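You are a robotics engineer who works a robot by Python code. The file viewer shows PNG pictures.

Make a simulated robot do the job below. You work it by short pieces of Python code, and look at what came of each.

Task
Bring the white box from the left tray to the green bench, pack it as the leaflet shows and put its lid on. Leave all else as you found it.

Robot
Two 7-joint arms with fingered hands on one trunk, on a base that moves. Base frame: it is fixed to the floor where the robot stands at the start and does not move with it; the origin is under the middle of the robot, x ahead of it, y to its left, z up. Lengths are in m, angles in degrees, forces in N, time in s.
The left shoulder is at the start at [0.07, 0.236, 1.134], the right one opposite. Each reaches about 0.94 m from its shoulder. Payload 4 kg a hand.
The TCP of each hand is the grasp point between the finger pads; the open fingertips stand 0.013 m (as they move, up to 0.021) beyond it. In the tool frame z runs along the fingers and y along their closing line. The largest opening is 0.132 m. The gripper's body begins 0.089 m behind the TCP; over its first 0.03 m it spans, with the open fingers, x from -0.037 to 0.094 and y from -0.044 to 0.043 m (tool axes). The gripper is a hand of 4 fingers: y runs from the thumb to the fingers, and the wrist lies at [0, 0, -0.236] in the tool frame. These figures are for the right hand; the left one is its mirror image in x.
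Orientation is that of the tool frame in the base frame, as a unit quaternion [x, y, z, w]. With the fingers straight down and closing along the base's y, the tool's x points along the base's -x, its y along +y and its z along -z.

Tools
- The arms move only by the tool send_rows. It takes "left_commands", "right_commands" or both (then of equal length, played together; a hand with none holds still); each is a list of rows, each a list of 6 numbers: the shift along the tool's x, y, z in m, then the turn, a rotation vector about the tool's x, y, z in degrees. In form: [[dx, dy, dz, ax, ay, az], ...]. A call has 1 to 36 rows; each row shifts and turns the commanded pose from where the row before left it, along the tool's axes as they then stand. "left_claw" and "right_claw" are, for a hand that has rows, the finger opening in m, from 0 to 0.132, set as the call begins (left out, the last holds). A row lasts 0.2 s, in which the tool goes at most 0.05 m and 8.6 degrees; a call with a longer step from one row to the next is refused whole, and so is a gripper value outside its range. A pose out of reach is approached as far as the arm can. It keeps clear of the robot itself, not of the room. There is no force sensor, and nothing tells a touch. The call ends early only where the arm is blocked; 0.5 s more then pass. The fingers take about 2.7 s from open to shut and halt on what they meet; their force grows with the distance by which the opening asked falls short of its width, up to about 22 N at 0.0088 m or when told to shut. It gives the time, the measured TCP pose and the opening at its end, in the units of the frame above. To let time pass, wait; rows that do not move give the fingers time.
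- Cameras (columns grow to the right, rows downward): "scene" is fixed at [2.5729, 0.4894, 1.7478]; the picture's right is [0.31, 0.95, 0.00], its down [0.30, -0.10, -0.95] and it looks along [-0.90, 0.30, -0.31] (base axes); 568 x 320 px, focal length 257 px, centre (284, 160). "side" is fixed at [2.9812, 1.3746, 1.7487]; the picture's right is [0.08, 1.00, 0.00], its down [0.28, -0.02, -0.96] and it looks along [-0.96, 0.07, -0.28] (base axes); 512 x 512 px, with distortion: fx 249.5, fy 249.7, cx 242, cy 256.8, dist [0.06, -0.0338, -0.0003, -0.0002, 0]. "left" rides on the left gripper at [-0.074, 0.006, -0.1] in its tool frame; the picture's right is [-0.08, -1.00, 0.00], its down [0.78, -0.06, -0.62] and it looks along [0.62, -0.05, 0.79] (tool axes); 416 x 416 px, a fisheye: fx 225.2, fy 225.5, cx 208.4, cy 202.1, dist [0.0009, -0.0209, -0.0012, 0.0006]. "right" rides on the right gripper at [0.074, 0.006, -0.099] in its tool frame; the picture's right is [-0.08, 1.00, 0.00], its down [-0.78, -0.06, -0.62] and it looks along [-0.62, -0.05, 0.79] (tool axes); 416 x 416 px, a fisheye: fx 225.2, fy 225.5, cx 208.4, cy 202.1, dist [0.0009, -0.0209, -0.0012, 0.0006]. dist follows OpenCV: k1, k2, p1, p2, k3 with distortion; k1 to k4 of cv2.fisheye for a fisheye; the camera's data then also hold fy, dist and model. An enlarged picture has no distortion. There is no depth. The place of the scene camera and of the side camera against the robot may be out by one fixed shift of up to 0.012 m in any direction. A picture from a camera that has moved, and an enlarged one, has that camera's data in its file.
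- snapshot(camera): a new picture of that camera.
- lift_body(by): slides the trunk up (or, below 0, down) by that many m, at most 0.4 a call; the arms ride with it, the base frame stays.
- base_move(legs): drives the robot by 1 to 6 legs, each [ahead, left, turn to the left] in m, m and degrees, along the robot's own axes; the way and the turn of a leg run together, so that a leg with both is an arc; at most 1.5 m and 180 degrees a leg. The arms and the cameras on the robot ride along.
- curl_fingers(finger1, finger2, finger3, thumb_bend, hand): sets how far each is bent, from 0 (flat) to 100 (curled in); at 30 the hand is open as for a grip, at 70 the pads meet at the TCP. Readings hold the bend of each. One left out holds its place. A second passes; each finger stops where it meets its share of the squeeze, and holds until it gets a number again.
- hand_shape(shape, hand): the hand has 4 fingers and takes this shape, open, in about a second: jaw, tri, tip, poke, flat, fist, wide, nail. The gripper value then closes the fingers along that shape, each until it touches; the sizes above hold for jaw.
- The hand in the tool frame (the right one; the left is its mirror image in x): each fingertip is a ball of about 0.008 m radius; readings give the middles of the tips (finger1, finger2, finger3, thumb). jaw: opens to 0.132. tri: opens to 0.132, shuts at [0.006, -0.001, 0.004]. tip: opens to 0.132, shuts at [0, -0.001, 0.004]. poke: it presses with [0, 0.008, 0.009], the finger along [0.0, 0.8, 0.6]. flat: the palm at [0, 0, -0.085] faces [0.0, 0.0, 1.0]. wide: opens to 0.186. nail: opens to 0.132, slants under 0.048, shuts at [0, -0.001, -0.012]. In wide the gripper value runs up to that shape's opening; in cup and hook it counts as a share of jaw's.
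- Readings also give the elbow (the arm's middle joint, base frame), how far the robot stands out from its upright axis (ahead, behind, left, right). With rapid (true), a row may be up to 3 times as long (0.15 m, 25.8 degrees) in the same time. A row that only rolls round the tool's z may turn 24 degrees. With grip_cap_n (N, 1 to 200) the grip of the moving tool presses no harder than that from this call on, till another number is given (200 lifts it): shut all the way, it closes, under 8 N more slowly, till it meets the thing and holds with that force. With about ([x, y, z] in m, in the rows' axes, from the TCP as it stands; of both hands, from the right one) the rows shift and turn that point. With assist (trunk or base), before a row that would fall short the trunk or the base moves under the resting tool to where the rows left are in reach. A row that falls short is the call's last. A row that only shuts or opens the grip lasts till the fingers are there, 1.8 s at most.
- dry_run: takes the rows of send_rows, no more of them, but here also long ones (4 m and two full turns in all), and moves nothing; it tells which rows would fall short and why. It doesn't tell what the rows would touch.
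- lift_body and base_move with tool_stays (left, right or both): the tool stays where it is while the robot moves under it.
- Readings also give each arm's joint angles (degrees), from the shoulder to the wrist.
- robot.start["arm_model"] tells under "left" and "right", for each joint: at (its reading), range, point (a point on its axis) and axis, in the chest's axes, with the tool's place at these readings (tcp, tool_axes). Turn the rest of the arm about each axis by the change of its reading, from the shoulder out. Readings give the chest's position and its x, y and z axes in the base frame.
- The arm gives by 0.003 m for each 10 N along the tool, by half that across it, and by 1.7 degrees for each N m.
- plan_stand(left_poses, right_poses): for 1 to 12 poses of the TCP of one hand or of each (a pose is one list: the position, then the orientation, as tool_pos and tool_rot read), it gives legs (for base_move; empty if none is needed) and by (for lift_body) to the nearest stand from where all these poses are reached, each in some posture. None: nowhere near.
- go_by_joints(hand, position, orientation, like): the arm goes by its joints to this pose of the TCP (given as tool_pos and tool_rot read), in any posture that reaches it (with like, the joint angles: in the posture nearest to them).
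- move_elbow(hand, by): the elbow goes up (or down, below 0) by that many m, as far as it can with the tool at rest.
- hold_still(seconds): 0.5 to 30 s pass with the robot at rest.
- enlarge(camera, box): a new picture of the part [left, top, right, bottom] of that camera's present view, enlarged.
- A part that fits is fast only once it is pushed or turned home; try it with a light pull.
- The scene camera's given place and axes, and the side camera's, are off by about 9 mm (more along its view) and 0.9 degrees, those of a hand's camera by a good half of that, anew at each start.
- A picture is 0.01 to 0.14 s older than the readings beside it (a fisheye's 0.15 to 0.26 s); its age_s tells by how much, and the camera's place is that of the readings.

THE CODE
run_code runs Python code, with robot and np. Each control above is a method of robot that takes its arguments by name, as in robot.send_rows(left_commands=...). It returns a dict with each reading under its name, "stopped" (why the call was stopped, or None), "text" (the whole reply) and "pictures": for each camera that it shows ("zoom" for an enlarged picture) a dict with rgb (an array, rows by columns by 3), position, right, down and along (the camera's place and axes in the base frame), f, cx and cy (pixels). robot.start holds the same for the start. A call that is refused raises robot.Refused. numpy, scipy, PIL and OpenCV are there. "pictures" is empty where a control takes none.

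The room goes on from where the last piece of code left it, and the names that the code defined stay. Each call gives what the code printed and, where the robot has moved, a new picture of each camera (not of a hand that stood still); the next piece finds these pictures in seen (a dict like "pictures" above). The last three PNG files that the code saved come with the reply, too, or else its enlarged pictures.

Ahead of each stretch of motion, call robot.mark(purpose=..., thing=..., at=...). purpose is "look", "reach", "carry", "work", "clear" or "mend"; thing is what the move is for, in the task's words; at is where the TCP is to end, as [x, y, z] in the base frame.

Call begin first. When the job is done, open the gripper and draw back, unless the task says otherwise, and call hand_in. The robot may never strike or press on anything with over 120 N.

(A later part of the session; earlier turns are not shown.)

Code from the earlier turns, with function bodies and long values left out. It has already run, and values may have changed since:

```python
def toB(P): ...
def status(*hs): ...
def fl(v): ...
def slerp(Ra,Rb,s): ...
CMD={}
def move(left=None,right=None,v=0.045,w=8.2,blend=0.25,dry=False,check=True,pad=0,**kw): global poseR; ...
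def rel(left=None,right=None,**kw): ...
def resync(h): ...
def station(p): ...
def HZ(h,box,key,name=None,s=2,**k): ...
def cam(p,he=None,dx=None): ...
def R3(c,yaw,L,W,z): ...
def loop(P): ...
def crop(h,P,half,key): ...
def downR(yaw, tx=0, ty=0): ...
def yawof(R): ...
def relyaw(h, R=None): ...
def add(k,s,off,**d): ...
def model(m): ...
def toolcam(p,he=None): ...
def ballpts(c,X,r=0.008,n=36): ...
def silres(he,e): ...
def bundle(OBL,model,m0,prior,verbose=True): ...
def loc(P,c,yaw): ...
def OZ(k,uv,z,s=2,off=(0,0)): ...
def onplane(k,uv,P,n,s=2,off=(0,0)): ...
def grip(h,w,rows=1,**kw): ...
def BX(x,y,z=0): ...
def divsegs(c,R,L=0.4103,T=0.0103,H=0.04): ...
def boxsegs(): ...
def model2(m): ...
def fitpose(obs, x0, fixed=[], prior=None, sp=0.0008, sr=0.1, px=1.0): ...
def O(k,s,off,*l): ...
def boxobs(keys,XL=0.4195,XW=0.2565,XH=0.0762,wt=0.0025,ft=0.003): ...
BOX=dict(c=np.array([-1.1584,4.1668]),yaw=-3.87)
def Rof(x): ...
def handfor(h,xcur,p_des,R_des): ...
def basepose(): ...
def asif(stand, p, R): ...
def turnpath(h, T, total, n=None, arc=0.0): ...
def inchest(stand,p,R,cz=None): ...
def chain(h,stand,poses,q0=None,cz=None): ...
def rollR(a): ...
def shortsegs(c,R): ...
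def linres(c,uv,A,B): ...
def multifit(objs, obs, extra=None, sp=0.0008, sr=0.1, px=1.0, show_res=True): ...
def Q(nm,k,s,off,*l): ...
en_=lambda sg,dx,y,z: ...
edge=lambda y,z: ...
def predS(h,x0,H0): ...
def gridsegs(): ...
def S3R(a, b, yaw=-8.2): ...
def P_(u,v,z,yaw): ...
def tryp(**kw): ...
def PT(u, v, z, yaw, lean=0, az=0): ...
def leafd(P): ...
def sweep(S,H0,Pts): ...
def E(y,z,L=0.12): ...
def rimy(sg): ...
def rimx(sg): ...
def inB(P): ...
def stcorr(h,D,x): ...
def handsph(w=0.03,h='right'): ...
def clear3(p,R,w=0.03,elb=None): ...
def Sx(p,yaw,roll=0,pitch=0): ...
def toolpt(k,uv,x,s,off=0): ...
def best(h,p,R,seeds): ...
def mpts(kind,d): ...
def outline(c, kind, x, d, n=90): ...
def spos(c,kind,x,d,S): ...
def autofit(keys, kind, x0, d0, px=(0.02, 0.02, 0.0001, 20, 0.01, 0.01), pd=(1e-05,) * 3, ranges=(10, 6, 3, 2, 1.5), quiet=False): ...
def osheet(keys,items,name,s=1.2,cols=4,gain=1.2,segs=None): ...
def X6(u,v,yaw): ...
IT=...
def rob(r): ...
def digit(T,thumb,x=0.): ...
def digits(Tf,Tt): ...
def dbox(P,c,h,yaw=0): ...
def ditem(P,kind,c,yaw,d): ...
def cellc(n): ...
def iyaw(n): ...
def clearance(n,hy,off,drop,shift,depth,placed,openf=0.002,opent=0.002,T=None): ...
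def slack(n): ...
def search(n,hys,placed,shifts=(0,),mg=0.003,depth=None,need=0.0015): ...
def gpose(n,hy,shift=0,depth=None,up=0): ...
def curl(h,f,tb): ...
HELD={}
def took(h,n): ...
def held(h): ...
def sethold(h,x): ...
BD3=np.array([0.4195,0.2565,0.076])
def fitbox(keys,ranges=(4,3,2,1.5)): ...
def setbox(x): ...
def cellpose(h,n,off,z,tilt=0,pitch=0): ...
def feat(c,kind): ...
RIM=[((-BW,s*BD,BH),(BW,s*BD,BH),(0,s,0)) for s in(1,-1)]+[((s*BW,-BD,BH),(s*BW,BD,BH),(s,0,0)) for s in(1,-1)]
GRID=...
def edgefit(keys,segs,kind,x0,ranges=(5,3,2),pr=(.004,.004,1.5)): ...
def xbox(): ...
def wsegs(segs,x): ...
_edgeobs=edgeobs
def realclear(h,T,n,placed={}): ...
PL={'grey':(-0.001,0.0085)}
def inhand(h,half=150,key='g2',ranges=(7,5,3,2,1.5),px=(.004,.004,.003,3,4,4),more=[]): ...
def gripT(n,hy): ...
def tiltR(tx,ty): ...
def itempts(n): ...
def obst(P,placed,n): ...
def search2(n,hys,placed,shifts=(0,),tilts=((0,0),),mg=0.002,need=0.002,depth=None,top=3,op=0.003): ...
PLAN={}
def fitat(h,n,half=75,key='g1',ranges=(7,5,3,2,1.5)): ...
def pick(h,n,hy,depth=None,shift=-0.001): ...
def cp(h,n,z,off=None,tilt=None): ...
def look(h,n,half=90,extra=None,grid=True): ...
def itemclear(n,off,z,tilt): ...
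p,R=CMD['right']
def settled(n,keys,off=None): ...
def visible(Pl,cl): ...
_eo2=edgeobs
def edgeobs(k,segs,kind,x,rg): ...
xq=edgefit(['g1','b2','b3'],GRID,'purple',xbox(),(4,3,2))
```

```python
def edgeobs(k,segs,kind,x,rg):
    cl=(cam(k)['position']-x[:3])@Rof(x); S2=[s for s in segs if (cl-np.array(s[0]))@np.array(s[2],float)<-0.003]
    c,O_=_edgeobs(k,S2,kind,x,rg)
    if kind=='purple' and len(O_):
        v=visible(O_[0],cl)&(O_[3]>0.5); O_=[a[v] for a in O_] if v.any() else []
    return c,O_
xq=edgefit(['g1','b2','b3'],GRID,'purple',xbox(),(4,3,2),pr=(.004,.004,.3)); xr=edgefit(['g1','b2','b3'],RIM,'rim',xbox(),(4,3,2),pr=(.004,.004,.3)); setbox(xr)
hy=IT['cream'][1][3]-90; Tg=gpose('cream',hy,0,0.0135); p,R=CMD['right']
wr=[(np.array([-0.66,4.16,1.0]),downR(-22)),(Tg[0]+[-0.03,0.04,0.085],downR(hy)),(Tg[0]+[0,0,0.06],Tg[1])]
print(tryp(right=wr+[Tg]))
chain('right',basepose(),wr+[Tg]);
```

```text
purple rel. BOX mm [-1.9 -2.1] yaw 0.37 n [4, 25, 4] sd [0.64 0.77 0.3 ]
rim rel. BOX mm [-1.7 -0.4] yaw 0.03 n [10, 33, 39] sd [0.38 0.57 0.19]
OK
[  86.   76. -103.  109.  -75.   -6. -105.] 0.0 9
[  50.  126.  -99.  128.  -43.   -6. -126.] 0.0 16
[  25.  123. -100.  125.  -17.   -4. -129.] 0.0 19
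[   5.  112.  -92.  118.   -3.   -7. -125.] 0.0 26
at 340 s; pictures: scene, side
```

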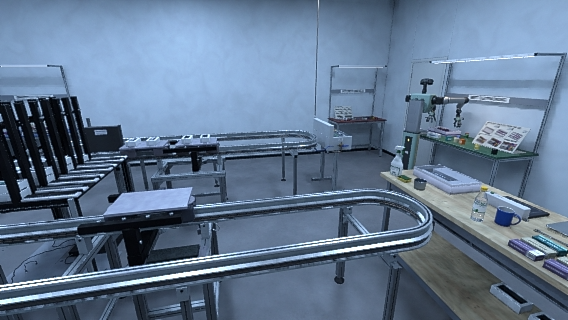

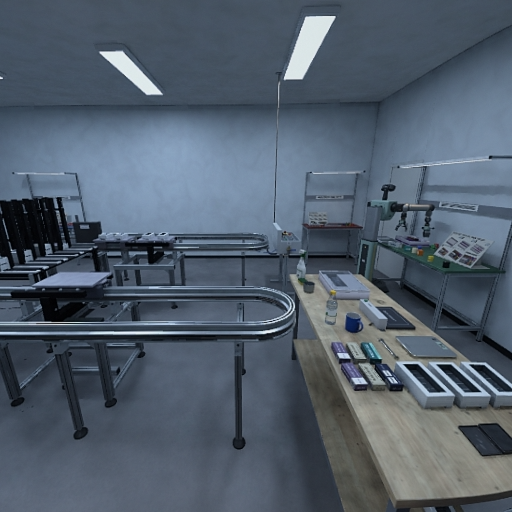

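```python
def benchclear(h,T,w,n):
    L=digits(w/2+0.008,w/2+0.010); L[:,0]*=(1 if h=='right' else -1); P=L[:,:3]@T[1].T+T[0]; o={}
    for m,(k,x,d) in IT.items():
        if m not in PL: o[m]=(ditem(P,k,x[:3],x[3],d)-L[:,3]).min()
    o['box']=(dbox(P,BX(0,0,0.038),BD3/2,BOX['yaw'])-L[:,3]).min(); o['wall']=(4.38-P[:,1]-L[:,3]).min()
    return {k:round(float(v)*1000,1) for k,v in o.items() if v<0.02}
for w in(0.066,0.058,0.054): print(w,benchclear('right',gpose('cream',hy,0.001,0.0135),w,'cream'))
robot.mark(purpose='reach',thing='cream deodorant',at=fl(toB(Tg[0])))
move(right=wr,right_claw=0.056,pad=2); status(); fitat('right','cream'); fitat('right','orange',key='g3'); HZ('right',None,'g0')
print(benchclear('right',gpose('cream',IT['cream'][1][3]-90,0.0,0.0135),0.056,'cream'))
osheet(['g1','g3','g0'],[IT[n] for n in IT if n not in PL],'a.png',1.5)
```

```text
0.066 {'orange': 0.9, 'cream': 10.8}
0.058 {'orange': 2.6, 'cream': 6.8}
0.054 {'orange': 3.6, 'cream': 4.8}
right 16 rows, off [ 0.9  0.6 -0.4] mm 0.26 deg w 0.0565
t 343.6 base(room) [-0.9197  3.6139] 110.65 chest z 1.4002
left [-1.2682  4.1787  1.0122] y [-0.0689 -0.9976 -0.0056] z [-0.0041  0.0059 -1.    ] w 0.1319 bend [30.0, 29.0, 30.0, 27.0] 
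    q [92.2, 12.6, -112.0, 59.2, -72.1, 12.3, -66.6] elb [-1.3303  3.9024  1.4025]
right [-0.4215  3.8824  0.9681] y [ 0.8184 -0.5747 -0.0035] z [-0.0045 -0.0003 -1.    ] w 0.0565 bend [53.0, 53.0, 53.0, 53.0] 
    q [78.0, 136.6, -114.4, 123.8, -57.5, -9.6, -141.8] elb [-0.4014  3.643   1.4366]
oval [-0.423   3.8823  0.8515 51.5863  0.0017 -0.0013] dims [0.0588 0.0425 0.066 ] n [90] med res mm 0.14
cream moved by mm [-0.7  0.6] -3.4
box [ -0.3289   3.887    0.8515 -17.6661  -0.0008  -0.0007] dims [0.059  0.0453 0.062 ] n [87] med res mm 0.33
orange moved by mm [-0.9  0.1] 0.3
{'orange': 2.7, 'cream': 6.8}
at 344 s; pictures: scene, right, side, a.png
```

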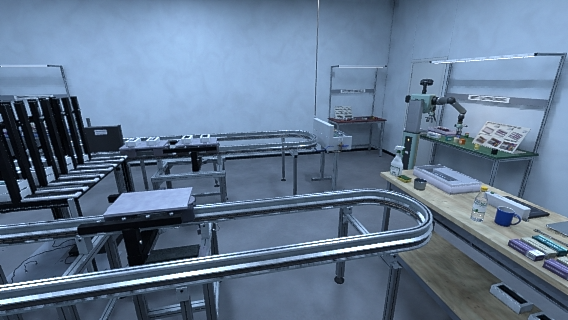

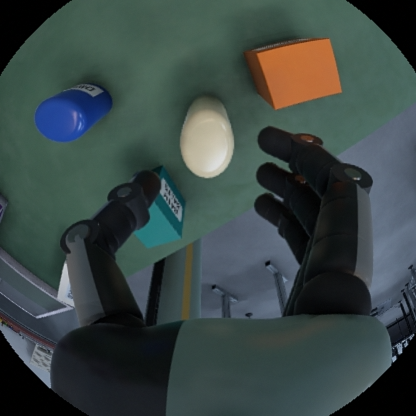

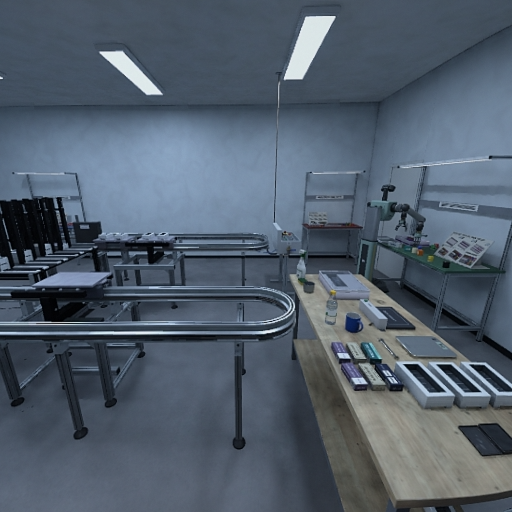

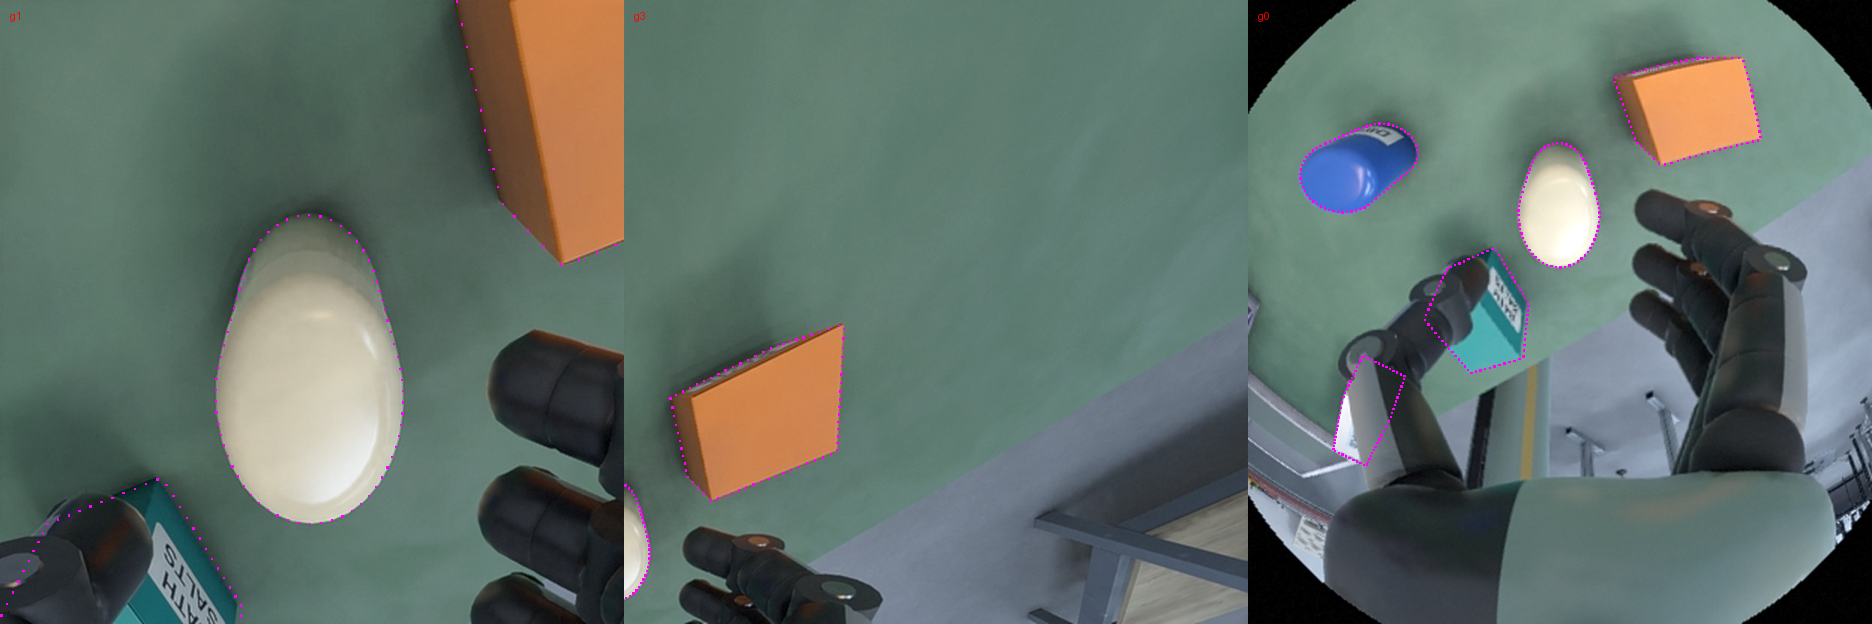

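```python
def look(h,n,half=90):
    xg=inhand(h,half=half,ranges=(5,3,2,1.5),px=(.003,.003,.002,4 if IT[n][0]!='jar' else 0.01,4,4)); sethold(h,xg); HZ(h,None,'b2'); ks=['g2','b2']
    for i,P in enumerate([BX(0.2,0,0.07),BX(0.1,-0.125,0.07),BX(0.1,0.125,0.07)]):
        try: crop(h,P,70,'r%d_'%i); ks.append('r%d_'%i)
        except Exception as ex: pass
    try: xq=edgefit(ks,RIM,'rim',xbox(),(4,3,2),pr=(.003,.003,.3))
    except Exception as ex: print('no rim fit',ex); xq=xbox()
    print('item in box',((xg[:3]-xq[:3])@Rof(xq)-cellc(n)).round(4),round(xg[3]-xq[3],1),xg[4:].round(1))
    osheet(['g2','b2'],[(IT[n][0],xg,IT[n][2])],'a.png',1.8,segs=wsegs(RIM,xq)+wsegs(GRID,xq)); return xq
pick('right','cream',IT['cream'][1][3]-90,shift=0.001); HELD['right']['goal']=86
robot.mark(purpose='carry',thing='cream deodorant',at=fl(toB(cp('right','cream',0.012)[0])))
p,R=CMD['right']
move(right=[(p+[0,0,0.04],R),(p+[-0.015,0.03,0.095],R),(np.array([-0.62,4.11,1.008]),downR(-20)),cp('right','cream',0.10,tilt=(0,-6)),cp('right','cream',0.075,off=(-0.004,0),tilt=(0,-8))],pad=2)
xq=look('right','cream')
```

```text
right 4 rows, off [-0.3 -0.1 -0.9] mm 0.24 deg w 0.0565
right w 0.0342 [63.0, 59.0, 62.0, 57.0] [[0.0229, 0.0187, 0.0059], [0.0002, 0.0265, 0.0056], [-0.023, 0.02, 0.0063], [-0.0001, -0.0307, 0.0035]]
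right 16 rows, off [-0.  -0.8  1.3] mm 0.16 deg w 0.0314
oval [-0.7977  4.1618  0.927  85.3283 -0.338  -7.3801] dims [0.0588 0.0425 0.066 ] n [78] med res mm 0.08
shift mm [-3.1  0.7 -0.2] [-0.9 -0.3  0.6] [64.0, 60.0, 64.0, 58.0] 
tips in item [[0.0222, -0.0197, 0.052], [0.0, -0.0256, 0.0521], [-0.0232, -0.0204, 0.0524], [-0.0013, 0.0269, 0.0528]]
rim rel. BOX mm [ 0.1 -1.5] yaw -0.35 n [40, 62, 14, 23, 30] sd [0.26 0.49 0.18]
item in box [-0.0072  0.0026  0.0725] 89.4 [-0.3 -7.4]
at 351 s; pictures: scene, right, side, a.png
```

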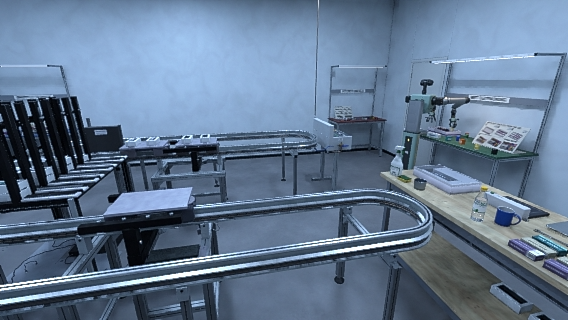

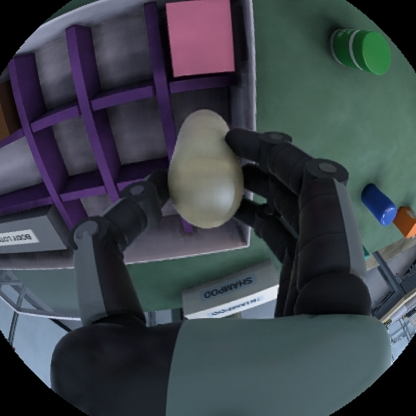

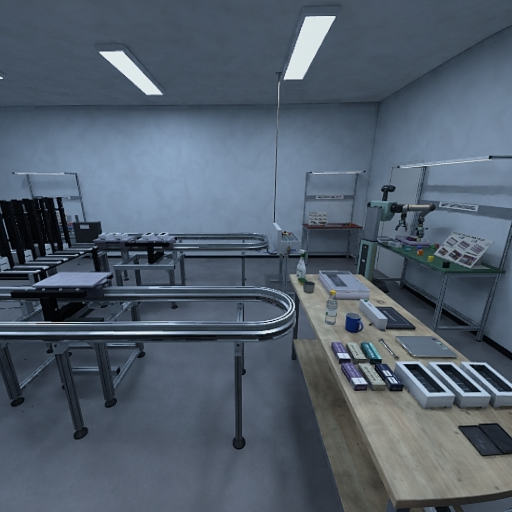

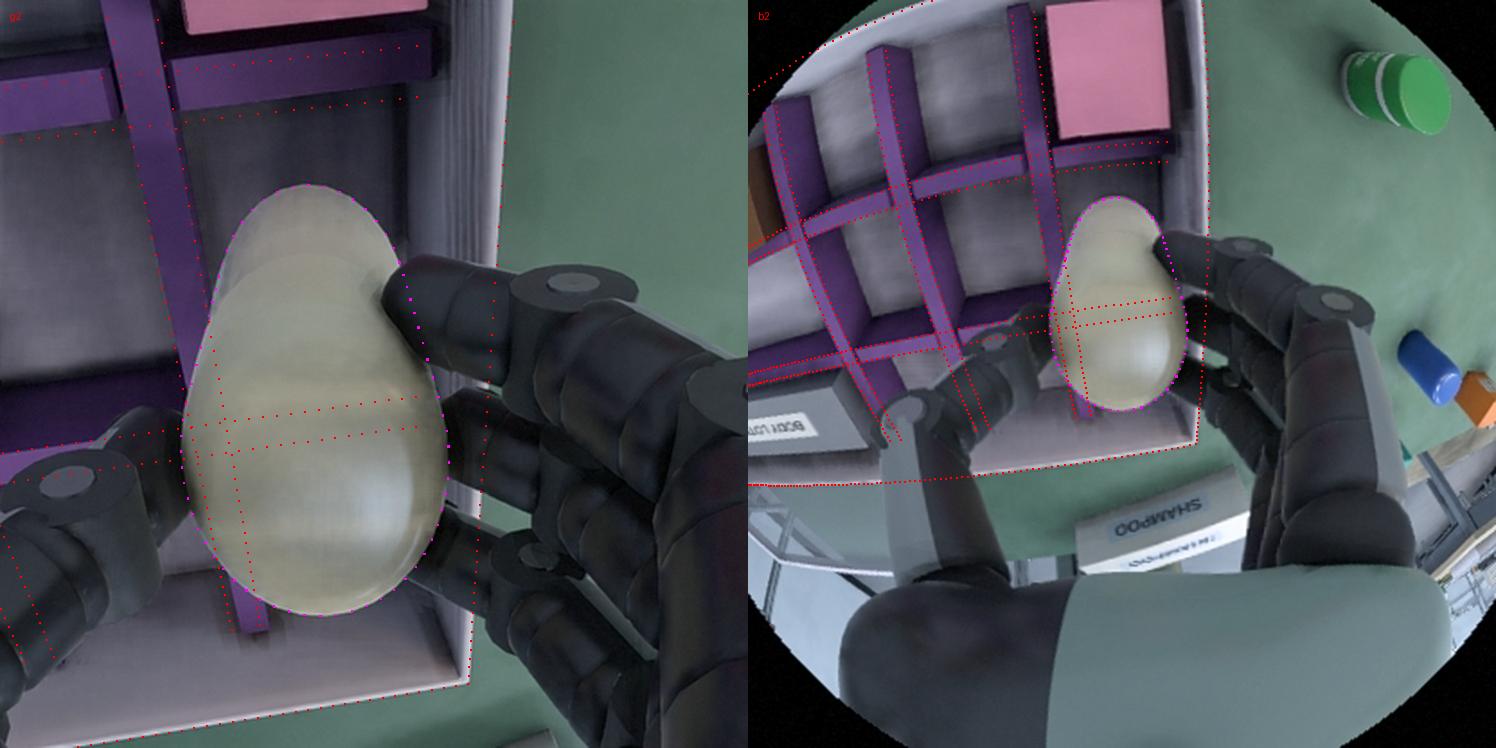

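```python
for z,off,tl in((0.05,(-0.002,0),(0,-11)),(0.025,(-0.001,0),(0,-13)),(0.012,(-0.0005,0),(0,-13))): print(z,realclear('right',cp('right','cream',z,off,tl),'cream',PL),itemclear('cream',off,z,tl))
move(right=[cp('right','cream',0.05,(-0.002,0),(0,-11)),cp('right','cream',0.028,(-0.001,0),(0,-13)),cp('right','cream',0.012,(-0.0005,0),(0,-13))],v=[0.015,0.012,0.01],w=4)
robot.mark(purpose='clear',thing='cream deodorant',at=fl(toB(CMD['right'][0]+[-0.01,0,0.07])))
curl('right',None,50); HZ('right',None,'b0'); PL['cream']=(-0.002,0)
PLAN['green']=dict(hy=-120,tilt=(-10,-5),off=[0.0,0.0054],drop=0.003,lz=0.0049)
p,R=CMD['right']; hy=-110; Tg=gpose('green',hy,0,0.011); print(benchclear('right',Tg,0.07,'green'))
move(right=[(p-R[:,2]*0.02,R),(p-R[:,2]*0.055,slerp(R,downR(-15),0.4))],v=0.025)
HZ('right',None,'b1'); p,R=CMD['right']
robot.mark(purpose='reach',thing='green jar',at=fl(toB(Tg[0])))
move(right=[(p+[0.06,0.025,0.03],downR(-45)),(Tg[0]+[-0.015,0,0.08],downR(hy+5)),(Tg[0]+[0,0,0.06],Tg[1])],right_claw=0.072,pad=2); fitat('right','green'); fitat('right','red',key='g3')
osheet(['b0','b1','g1','g3'],[IT[n] for n in IT if n not in PL],'a.png',1.2)
```

```text
0.05 {} {'div': 9.2}
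0.025 {'wall': 10.6, 'div': 16.5} {'div': 4.6}
0.012 {'wall': 3.5, 'div': 3.5} {'div': 3.1}
right 7 rows, off [1.  0.9 1.2] mm 0.23 deg w 0.0314
353.7 right w 0.0489 [64.0, 60.0, 64.0, 51.0] [[0.0227, 0.0185, 0.0051], [0.0005, 0.024, 0.0051], [-0.0227, 0.0184, 0.0049], [0.0003, -0.0409, 0.0027]] None
{'green': 9.3}
right 4 rows, off [-0.4 -0.4  1.8] mm 0.35 deg w 0.0489
right 16 rows, off [-0.5  0.7  0. ] mm 0.32 deg w 0.071
jar [ -0.605    4.2401   0.8515 -79.8054  -0.0006   0.    ] dims [0.0515 0.0515 0.0605] n [90] med res mm 0.18
green moved by mm [ 0.1 -3.2] -0.0
jar [ -0.6741   4.3243   0.8515 -11.1443  -0.0009   0.0005] dims [0.0515 0.0515 0.0605] n [88] med res mm 0.21
red moved by mm [-3.9 -0.3] -0.0
at 358 s; pictures: scene, right, side, a.png
```

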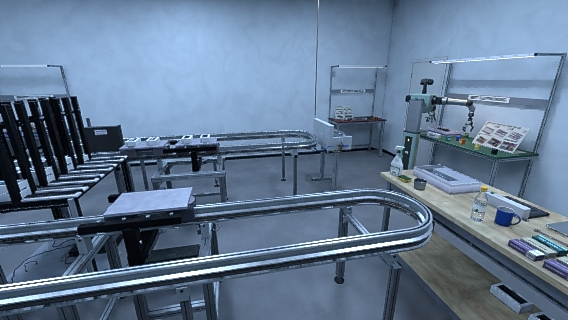

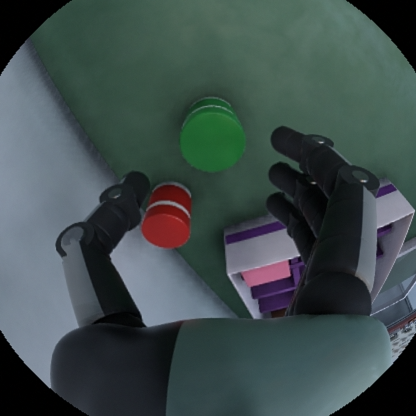

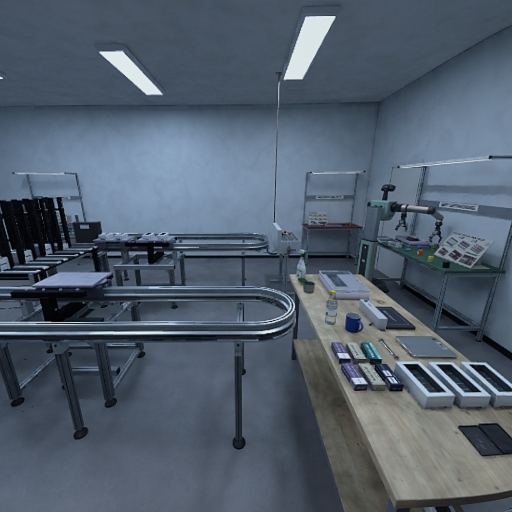

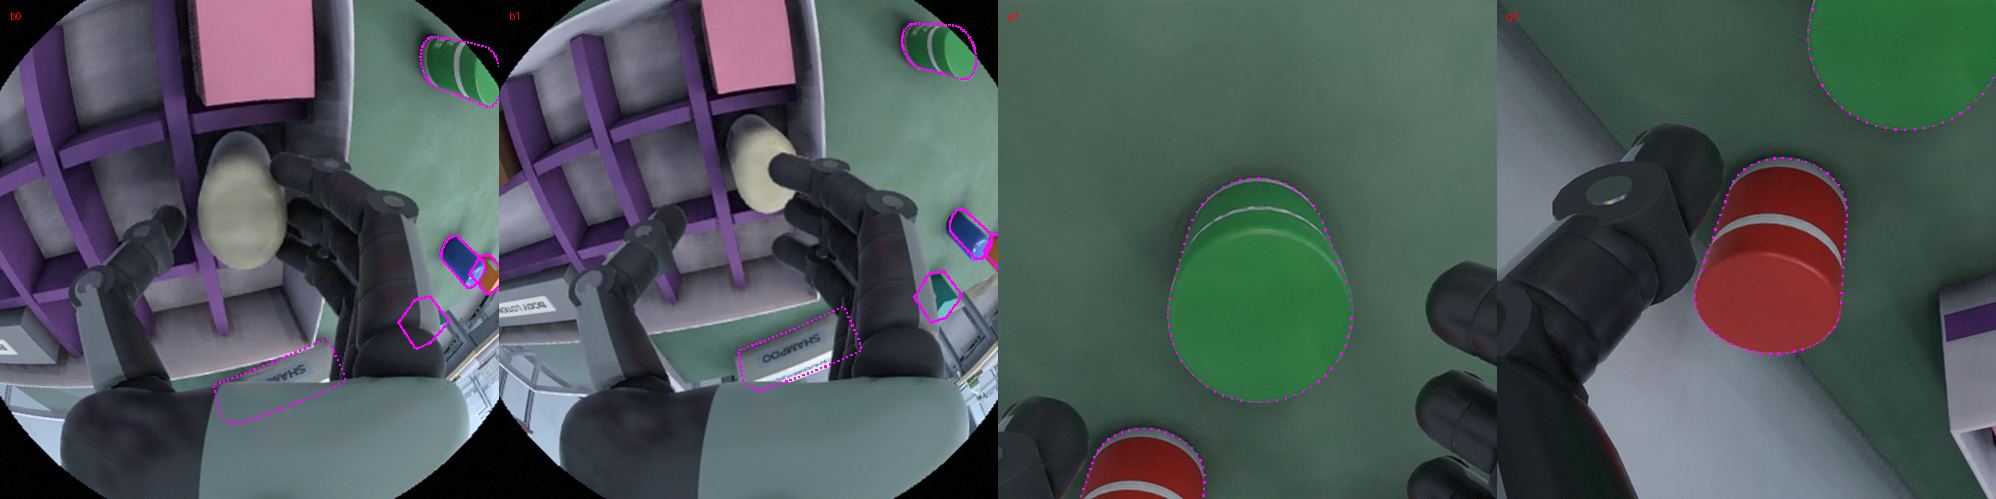

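```python
def jaryaw(n,hy_pick): IT[n][1][3]=hy_pick-PLAN[n]['hy']+90
hy=-115; jaryaw('green',hy)
pick('right','green',hy,depth=0.0105,shift=-0.002); HELD['right']['goal']=86
robot.mark(purpose='carry',thing='green jar',at=fl(toB(cp('right','green',0.011)[0])))
p,R=CMD['right']
wr=[(p+[0,0,0.04],R),(p+[-0.02,-0.02,0.10],R),cp('right','green',0.10,tilt=(-4,-2)),cp('right','green',0.075,off=(-0.002,0.006),tilt=(-6,-3))]
print(tryp(right=wr+[cp('right','green',0.011)]))
move(right=wr,pad=2)
xq=look('right','green')
for z,off,tl in((0.05,(-0.001,0.006),(-8,-4)),(0.025,(0,0.0054),(-10,-5)),(0.011,(0,0.0054),(-10,-5))): print(z,realclear('right',cp('right','green',z,off,tl),'green',PL),itemclear('green',off,z,tl))
```

```text
right 4 rows, off [0.1 0.  0.1] mm 0.66 deg w 0.071
right w 0.0424 [61.0, 56.0, 61.0, 54.0] [[0.0232, 0.0216, 0.0055], [0.0001, 0.0328, 0.0073], [-0.023, 0.022, 0.0068], [-0.0003, -0.0364, 0.0042]]
OK
right 11 rows, off [-0.  -0.5 -1. ] mm 0.1 deg w 0.0383
jar [-0.797   4.0814  0.9188 86.0701  3.5227 -3.7012] dims [0.0515 0.0515 0.0605] n [73] med res mm 0.19
shift mm [ 1.   1.2 -7.3] [ 0.  -2.5 -0.7] [64.0, 58.0, 63.0, 55.0] 
tips in item [[-0.0285, -0.0102, 0.057], [-0.0268, 0.0149, 0.058], [-0.0069, 0.0302, 0.0576], [0.0269, -0.0154, 0.0564]]
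rim rel. BOX mm [-0.  -1.6] yaw -0.05 n [11, 11, 6] sd [8.98 2.38 0.73]
item in box [-0.001   0.0088  0.0643] 89.9 [ 3.5 -3.7]
0.05 {} {'wall': 7.0, 'div': 7.0}
0.025 {'wall': 10.2, 'cream': 11.7} {'wall': 6.0, 'div': 4.2}
0.011 {'wall': 8.6, 'div': 9.8, 'cream': 5.7} {'wall': 6.0, 'div': 2.1}
at 364 s; pictures: scene, right, side, a.png
```

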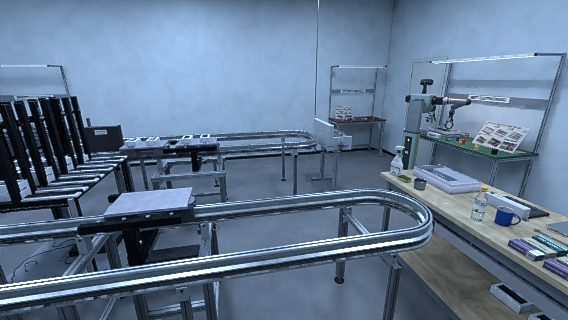

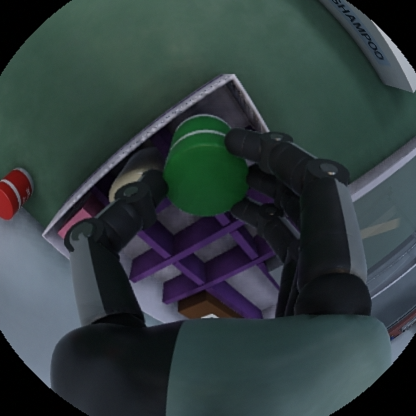

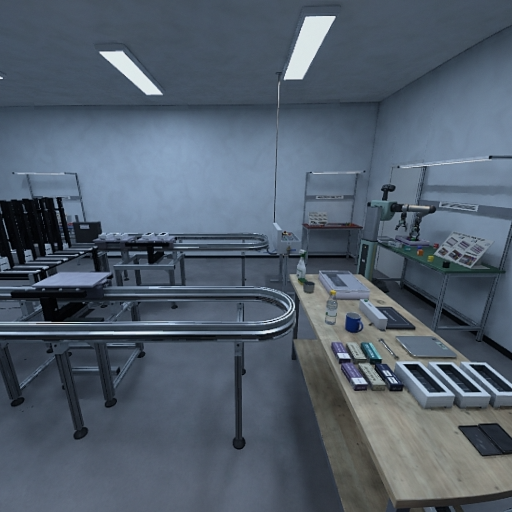

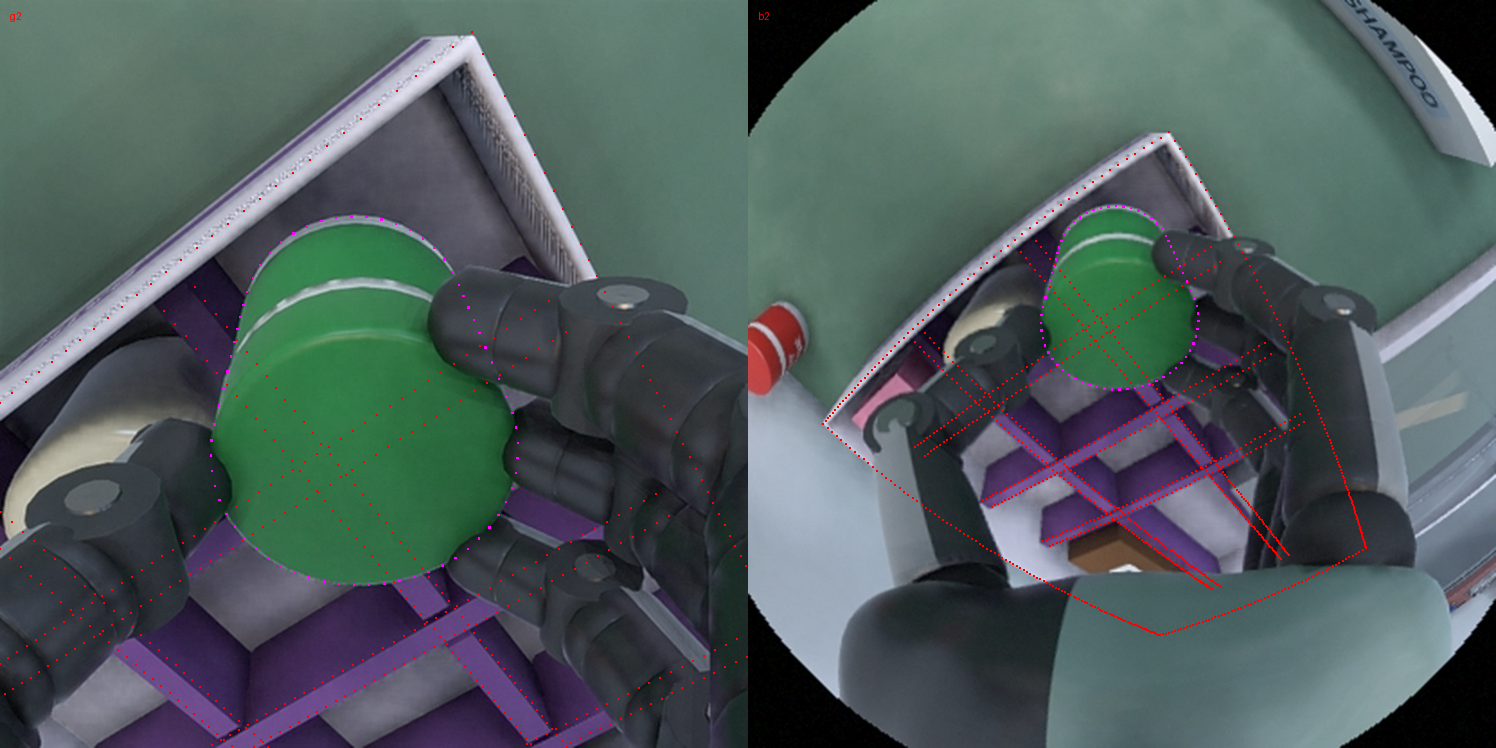

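```python
for z,off,tl in((0.008,(0,0.0065),(-5,-2)),(0.009,(0,0.006),(-7,-3)),(0.006,(0,0.008),(-3,-1))): print(z,realclear('right',cp('right','green',z,off,tl),'green',PL),itemclear('green',off,z,tl))
move(right=[cp('right','green',0.045,(0,0.005),(-5,-2)),cp('right','green',0.009,(0,0.0065),(-5,-2))],v=0.02,w=5)
HZ('right',None,'b0')
robot.mark(purpose='clear',thing='green jar',at=fl(toB(CMD['right'][0]+[0,0,0.06])))
r=curl('right',[58,55,58],52); PL['green']=(0,0.005)
p,R=CMD['right']; move(right=[(p-R[:,2]*0.02,R),(p-R[:,2]*0.055,slerp(R,downR(-120),0.6))],v=0.025,pad=1)
crop('right',BX(0.176,-0.06,0.04),100,'b1'); crop('left',BX(0.15,-0.02,0.05),45,'a1')
osheet(['b0','b1','a1'],[settled('green',0),settled('cream',0,(0,0))],'a.png',1.5)
```

```text
0.008 {'wall': 4.2, 'div': 9.2, 'cream': 10.5} {'wall': 5.9, 'div': 3.8}
0.009 {'wall': 6.2, 'div': 9.2, 'cream': 8.6} {'wall': 5.9, 'div': 3.2}
0.006 {'wall': 1.1, 'div': 8.0, 'cream': 11.3} {'wall': 5.9, 'div': 3.5}
right 4 rows, off [1.6 1.3 0.8] mm 0.09 deg w 0.0383
366.2 right w 0.0575 [57.0, 55.0, 57.0, 52.0] [[0.0224, 0.0291, 0.0046], [0.0008, 0.0324, 0.005], [-0.0228, 0.0303, 0.0052], [0.0002, -0.0389, 0.0043]] None
right 5 rows, off [0.5 0.2 0.7] mm 0.11 deg w 0.0578
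at 368 s; pictures: scene, right, side, a.png
```

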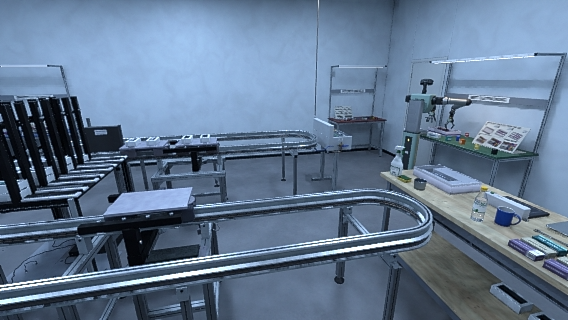

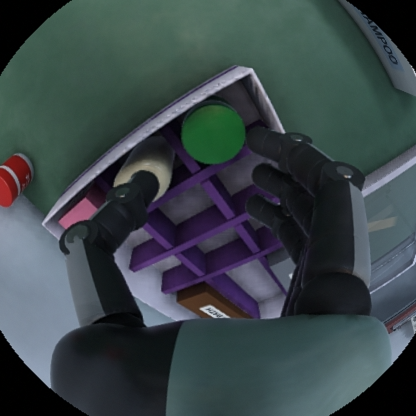

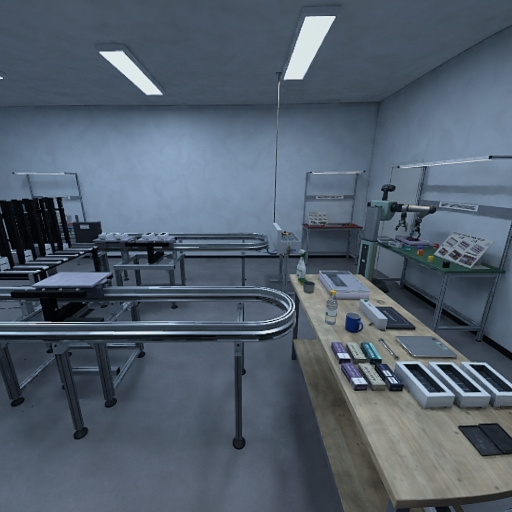

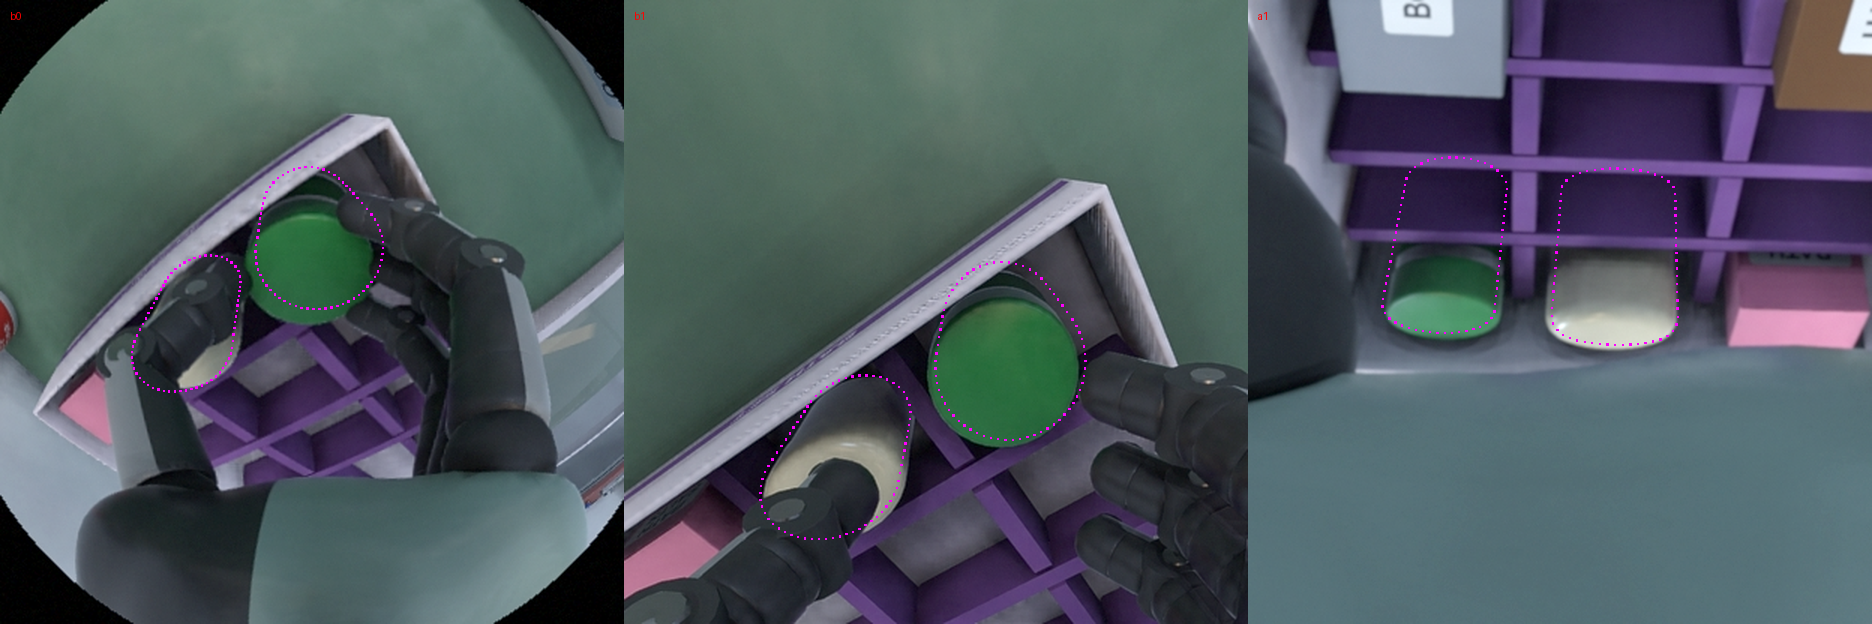

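```python
PL['green']=(-0.001,0.008); PL['cream']=(0,0)
PLAN['orange']=search2('orange',[180],PL,top=2)
hy=IT['orange'][1][3]-90; Tg=gpose('orange',hy,0,0.011); p,R=CMD['right']; print(benchclear('right',Tg,0.066,'orange'))
wr=[(p+[0.06,0.0,0.035],downR(-118)),(np.array([-0.55,4.05,1.0]),downR(-113)),(Tg[0]+[-0.03,0.025,0.085],downR(hy)),(Tg[0]+[0,0,0.06],Tg[1])]
print(tryp(right=wr+[Tg]))
robot.mark(purpose='reach',thing='orange box',at=fl(toB(Tg[0])))
move(right=wr,right_claw=0.066,pad=2); fitat('right','orange'); fitat('right','blue',50,key='g3'); fitat('right','teal',50,key='g4')
osheet(['g1','g3','g4'],[IT[n] for n in IT if n not in PL],'a.png',1.2)
```

```text
orange -0.0003 {'hy': 180, 'shift': 0, 'tilt': (0, 0), 'off': [-0.0054, 0.0], 'drop': 0.001, 'lz': -0.0, 'near': 'div', 'm': 0.0032}
{'orange': 10.3}
OK
right 16 rows, off [-1.5 -0.3  0.6] mm 0.17 deg w 0.0645
box [ -0.3279   3.8872   0.8515 -17.209   -0.0018  -0.0011] dims [0.059  0.0453 0.062 ] n [90] med res mm 0.14
orange moved by mm [0.9 0.2] 0.5
oval [ -0.5      3.9885   0.8515 125.978    0.0003   0.002 ] dims [0.0588 0.0425 0.066 ] n [80] med res mm 0.17
blue moved by mm [-2.2  0.5] 0.0
box [-0.5245  3.8534  0.8515 75.1512  0.0008  0.003 ] dims [0.059  0.0453 0.062 ] n [63] med res mm 0.19
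teal moved by mm [-1.8  0.9] 1.4
at 371 s; pictures: scene, right, side, a.png
```

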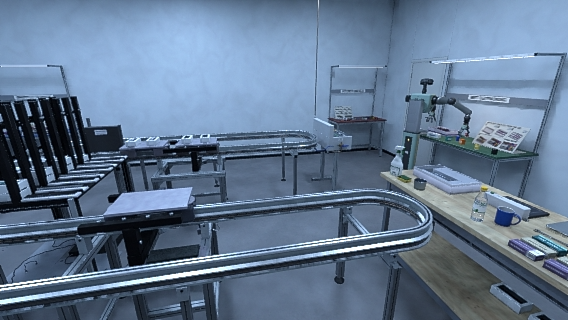

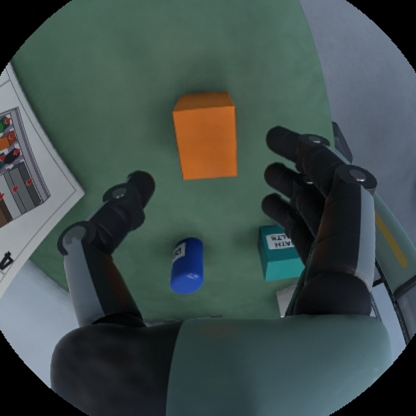

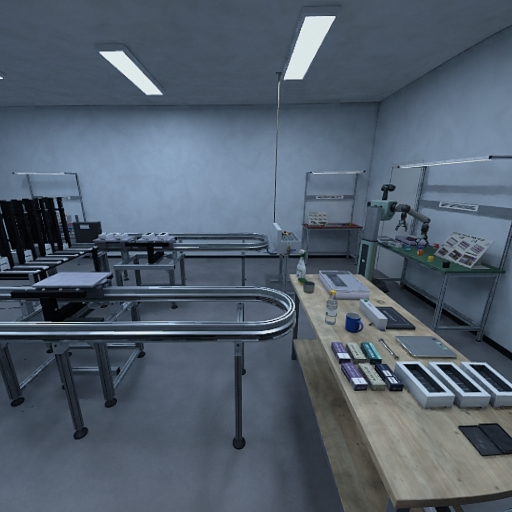

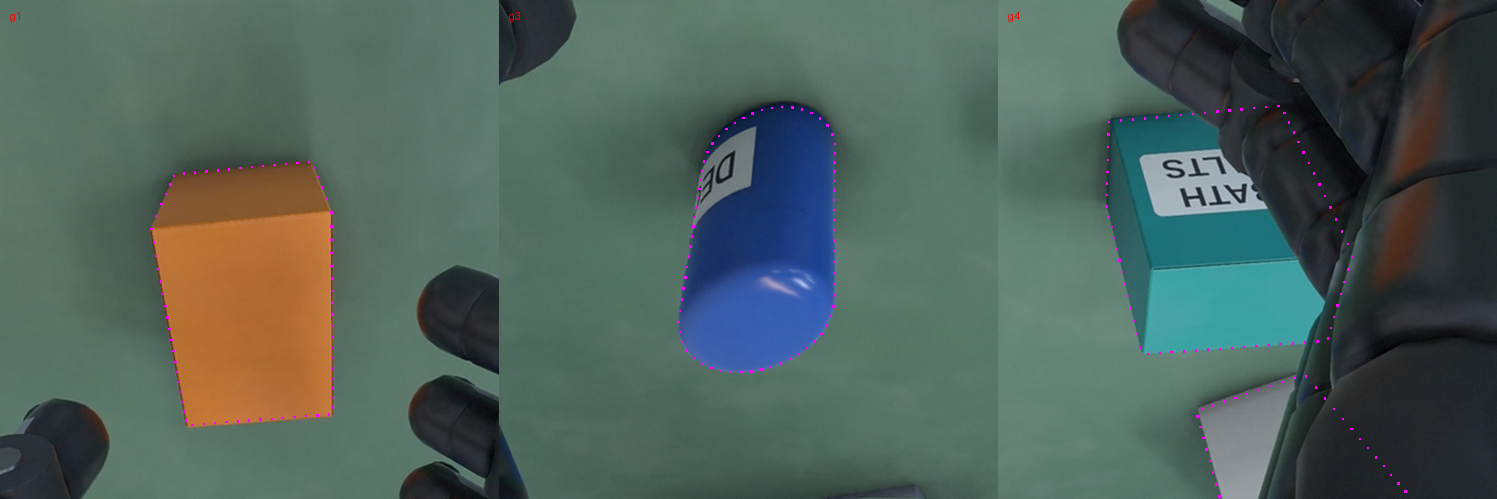

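```python
PLAN['orange']['off']=[-0.003,0.0]
pick('right','orange',IT['orange'][1][3]-90); HELD['right']['goal']=-94
robot.mark(purpose='carry',thing='orange box',at=fl(toB(cp('right','orange',0.004)[0])))
p,R=CMD['right']
wr=[(p+[0,0,0.04],R),(p+[-0.02,0.025,0.095],R),(np.array([-0.60,4.08,1.005]),downR(-145)),cp('right','orange',0.10),cp('right','orange',0.07)]
print(tryp(right=wr+[cp('right','orange',0.004)]))
move(right=wr,pad=2)
xq=look('right','orange')
for z in(0.02,0.005): print(z,realclear('right',cp('right','orange',z),'orange',PL),itemclear('orange',PLAN['orange']['off'],z,(0,0)))
```

```text
right 4 rows, off [-1.2 -0.9  0.8] mm 0.26 deg w 0.0645
right w 0.0404 [58.0, 58.0, 58.0, 58.0] [[0.0228, 0.0282, 0.0048], [-0.0004, 0.028, 0.0049], [-0.0234, 0.0283, 0.0047], [-0.0004, -0.0302, 0.0031]]
OK
right 19 rows, off [2.7 0.7 2. ] mm 0.31 deg w 0.0404
box [ -0.8692   4.0793   0.9236 -93.5401  -0.7184   0.5033] dims [0.059  0.0453 0.062 ] n [90] med res mm 0.13
shift mm [-0.5 -0.2  0.9] [ 0.2 -0.7  0.5] [58.0, 58.0, 58.0, 58.0] 
tips in item [[0.0223, -0.0278, 0.0513], [-0.0009, -0.0275, 0.0514], [-0.0239, -0.0277, 0.0518], [-0.0006, 0.0307, 0.0524]]
rim rel. BOX mm [0.8 0. ] yaw -0.12 n [3, 20, 19] sd [0.71 8.98 0.28]
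item in box [-0.0025  0.0004  0.0691] -89.6 [-0.7  0.5]
0.02 {'wall': 7.3, 'div': 18.0, 'green': 10.4} {'wall': 9.1, 'div': 4.3}
0.005 {'wall': 6.4, 'div': 3.3, 'green': 4.8} {'wall': 9.1, 'div': 4.3}
at 378 s; pictures: scene, right, side, a.png
```

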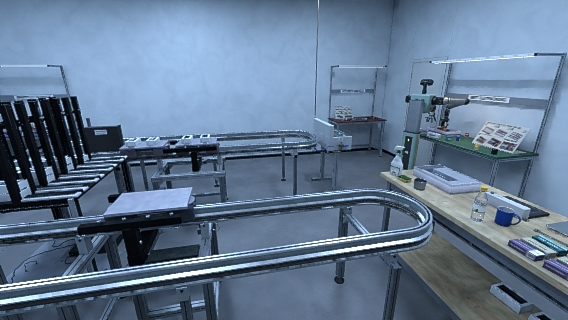

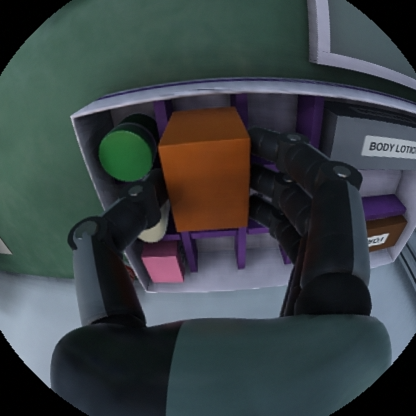

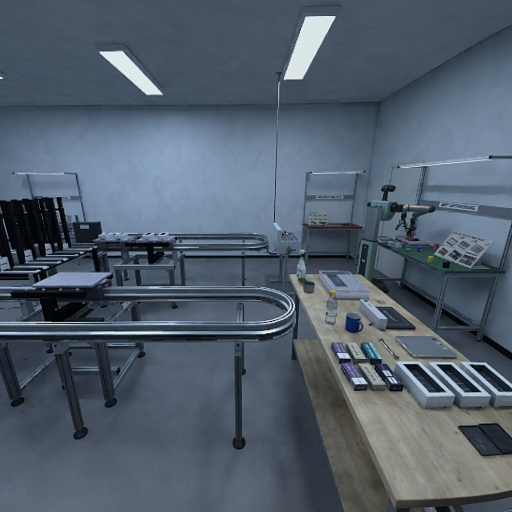

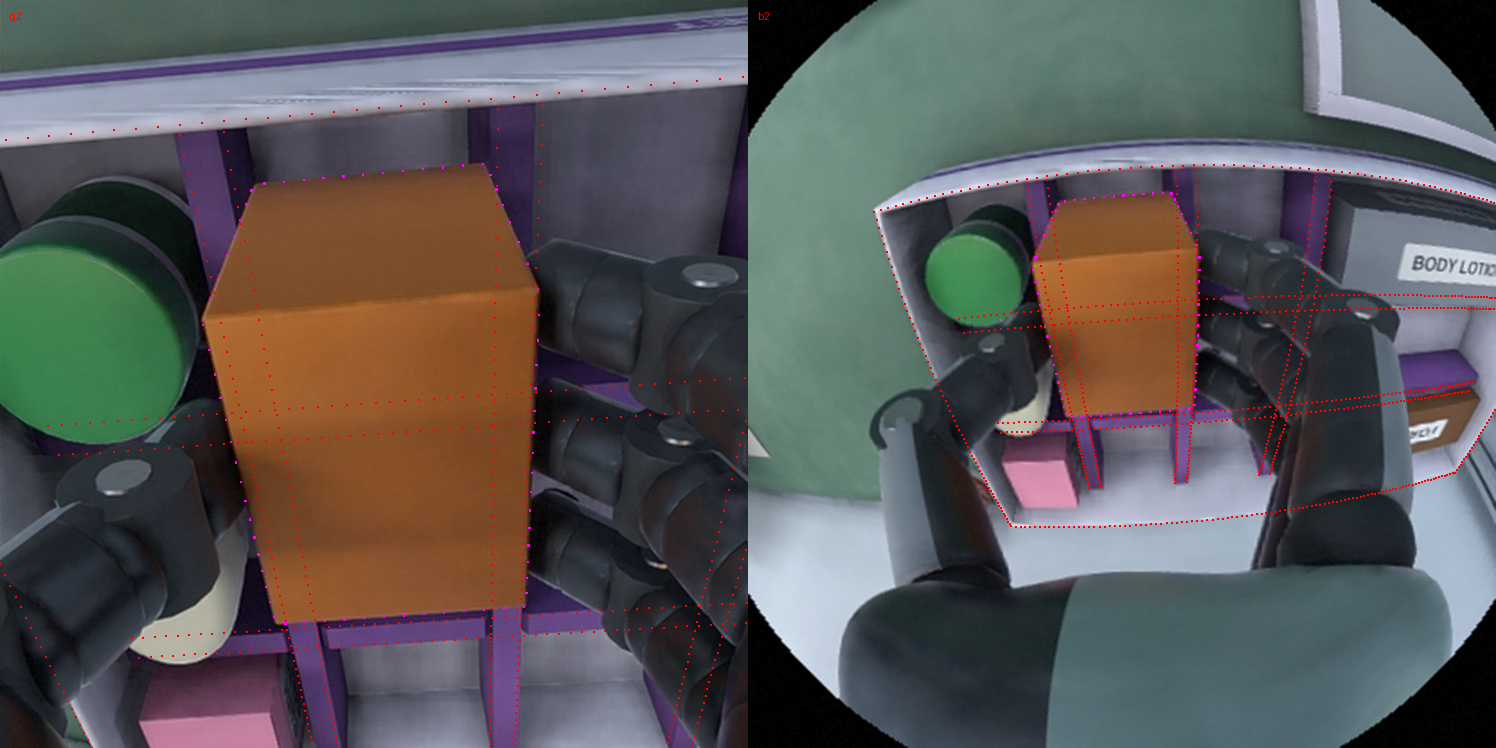

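```python
for uv in((0,30),(819,108)): print(onplane('sd5',uv,np.array([0,4.35,0]),np.array([0,1.,0]),1.6).round(3))
move(right=[cp('right','orange',0.04),cp('right','orange',0.0045)],v=[0.02,0.013])
robot.mark(purpose='clear',thing='orange box',at=fl(toB(CMD['right'][0]+[0,0,0.06])))
grip('right',0.05); PL['orange']=tuple(PLAN['orange']['off'])
rel(right=[0,0,0.05],v=0.03); HZ('right',None,'b0')
def gposeT(n,R,depth,shift=0,up=0):
    k,x,d=IT[n]; return (x[:3]+[0,0,d[2]-depth+up]-0.0045*R[:,2]-shift*R[:,1],R)
Rr=PT(0,0,0,-180,6,90)[1]; Tg=gposeT('red',Rr,0.017); print(benchclear('right',Tg,0.07,'red'),clear3(*Tg,0.07))
p,R=CMD['right']; wr=[(p+[0.03,0.04,0.035],R),(Tg[0]+[-0.015,-0.03,0.085],Rr),(Tg[0]+[0,-0.006,0.06],Rr)]
print(tryp(right=wr+[Tg]))
robot.mark(purpose='reach',thing='red jar',at=fl(toB(Tg[0])))
move(right=wr,right_claw=0.07,pad=2); fitat('right','red')
osheet(['b0','g1'],[IT['red'],settled('orange',0)],'a.png',1.5)
PLAN['red']=search2('red',[180,170,190,160,200],PL,depth=0.017,top=3)
```

```text
[-1.203  4.35   1.374]
[-0.368  4.35   1.397]
right 6 rows, off [-2.5  1.2  0.3] mm 0.11 deg w 0.0404
right w 0.0495 [55.0, 55.0, 55.0, 55.0] [[0.023, 0.032, 0.0046], [0.0003, 0.0332, 0.0048], [-0.0235, 0.0324, 0.0045], [0.0, -0.0338, 0.0035]]
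right 3 rows, off [0.9 0.8 0.6] mm 0.16 deg w 0.0495
{'red': 9.3, 'box': 14.6} {'wall': 0.0238, 'bench': 0.0326, 'leaf': 0.2779}
OK
right 11 rows, off [ 1.  -0.8  0.6] mm 0.22 deg w 0.0693
jar [ -0.6738   4.3254   0.8515 -11.1443  -0.0005   0.0021] dims [0.0515 0.0515 0.0605] n [90] med res mm 0.23
red moved by mm [0.2 1.1] 0.0
red 0.0077 {'hy': 180, 'shift': 0, 'tilt': (0, 0), 'off': [0.0033, 0.0], 'drop': 0.009, 'lz': -0.0, 'near': 'div', 'm': 0.003}
red 0.0077 {'hy': 190, 'shift': 0, 'tilt': (0, 0), 'off': [0.0024, 0.0], 'drop': 0.009, 'lz': -0.0, 'near': 'brown', 'm': 0.0029}
red 0.0077 {'hy': 200, 'shift': 0, 'tilt': (0, 0), 'off': [0.0033, 0.0], 'drop': 0.009, 'lz': -0.0, 'near': 'div', 'm': 0.003}
at 384 s; pictures: scene, right, side, a.png
```

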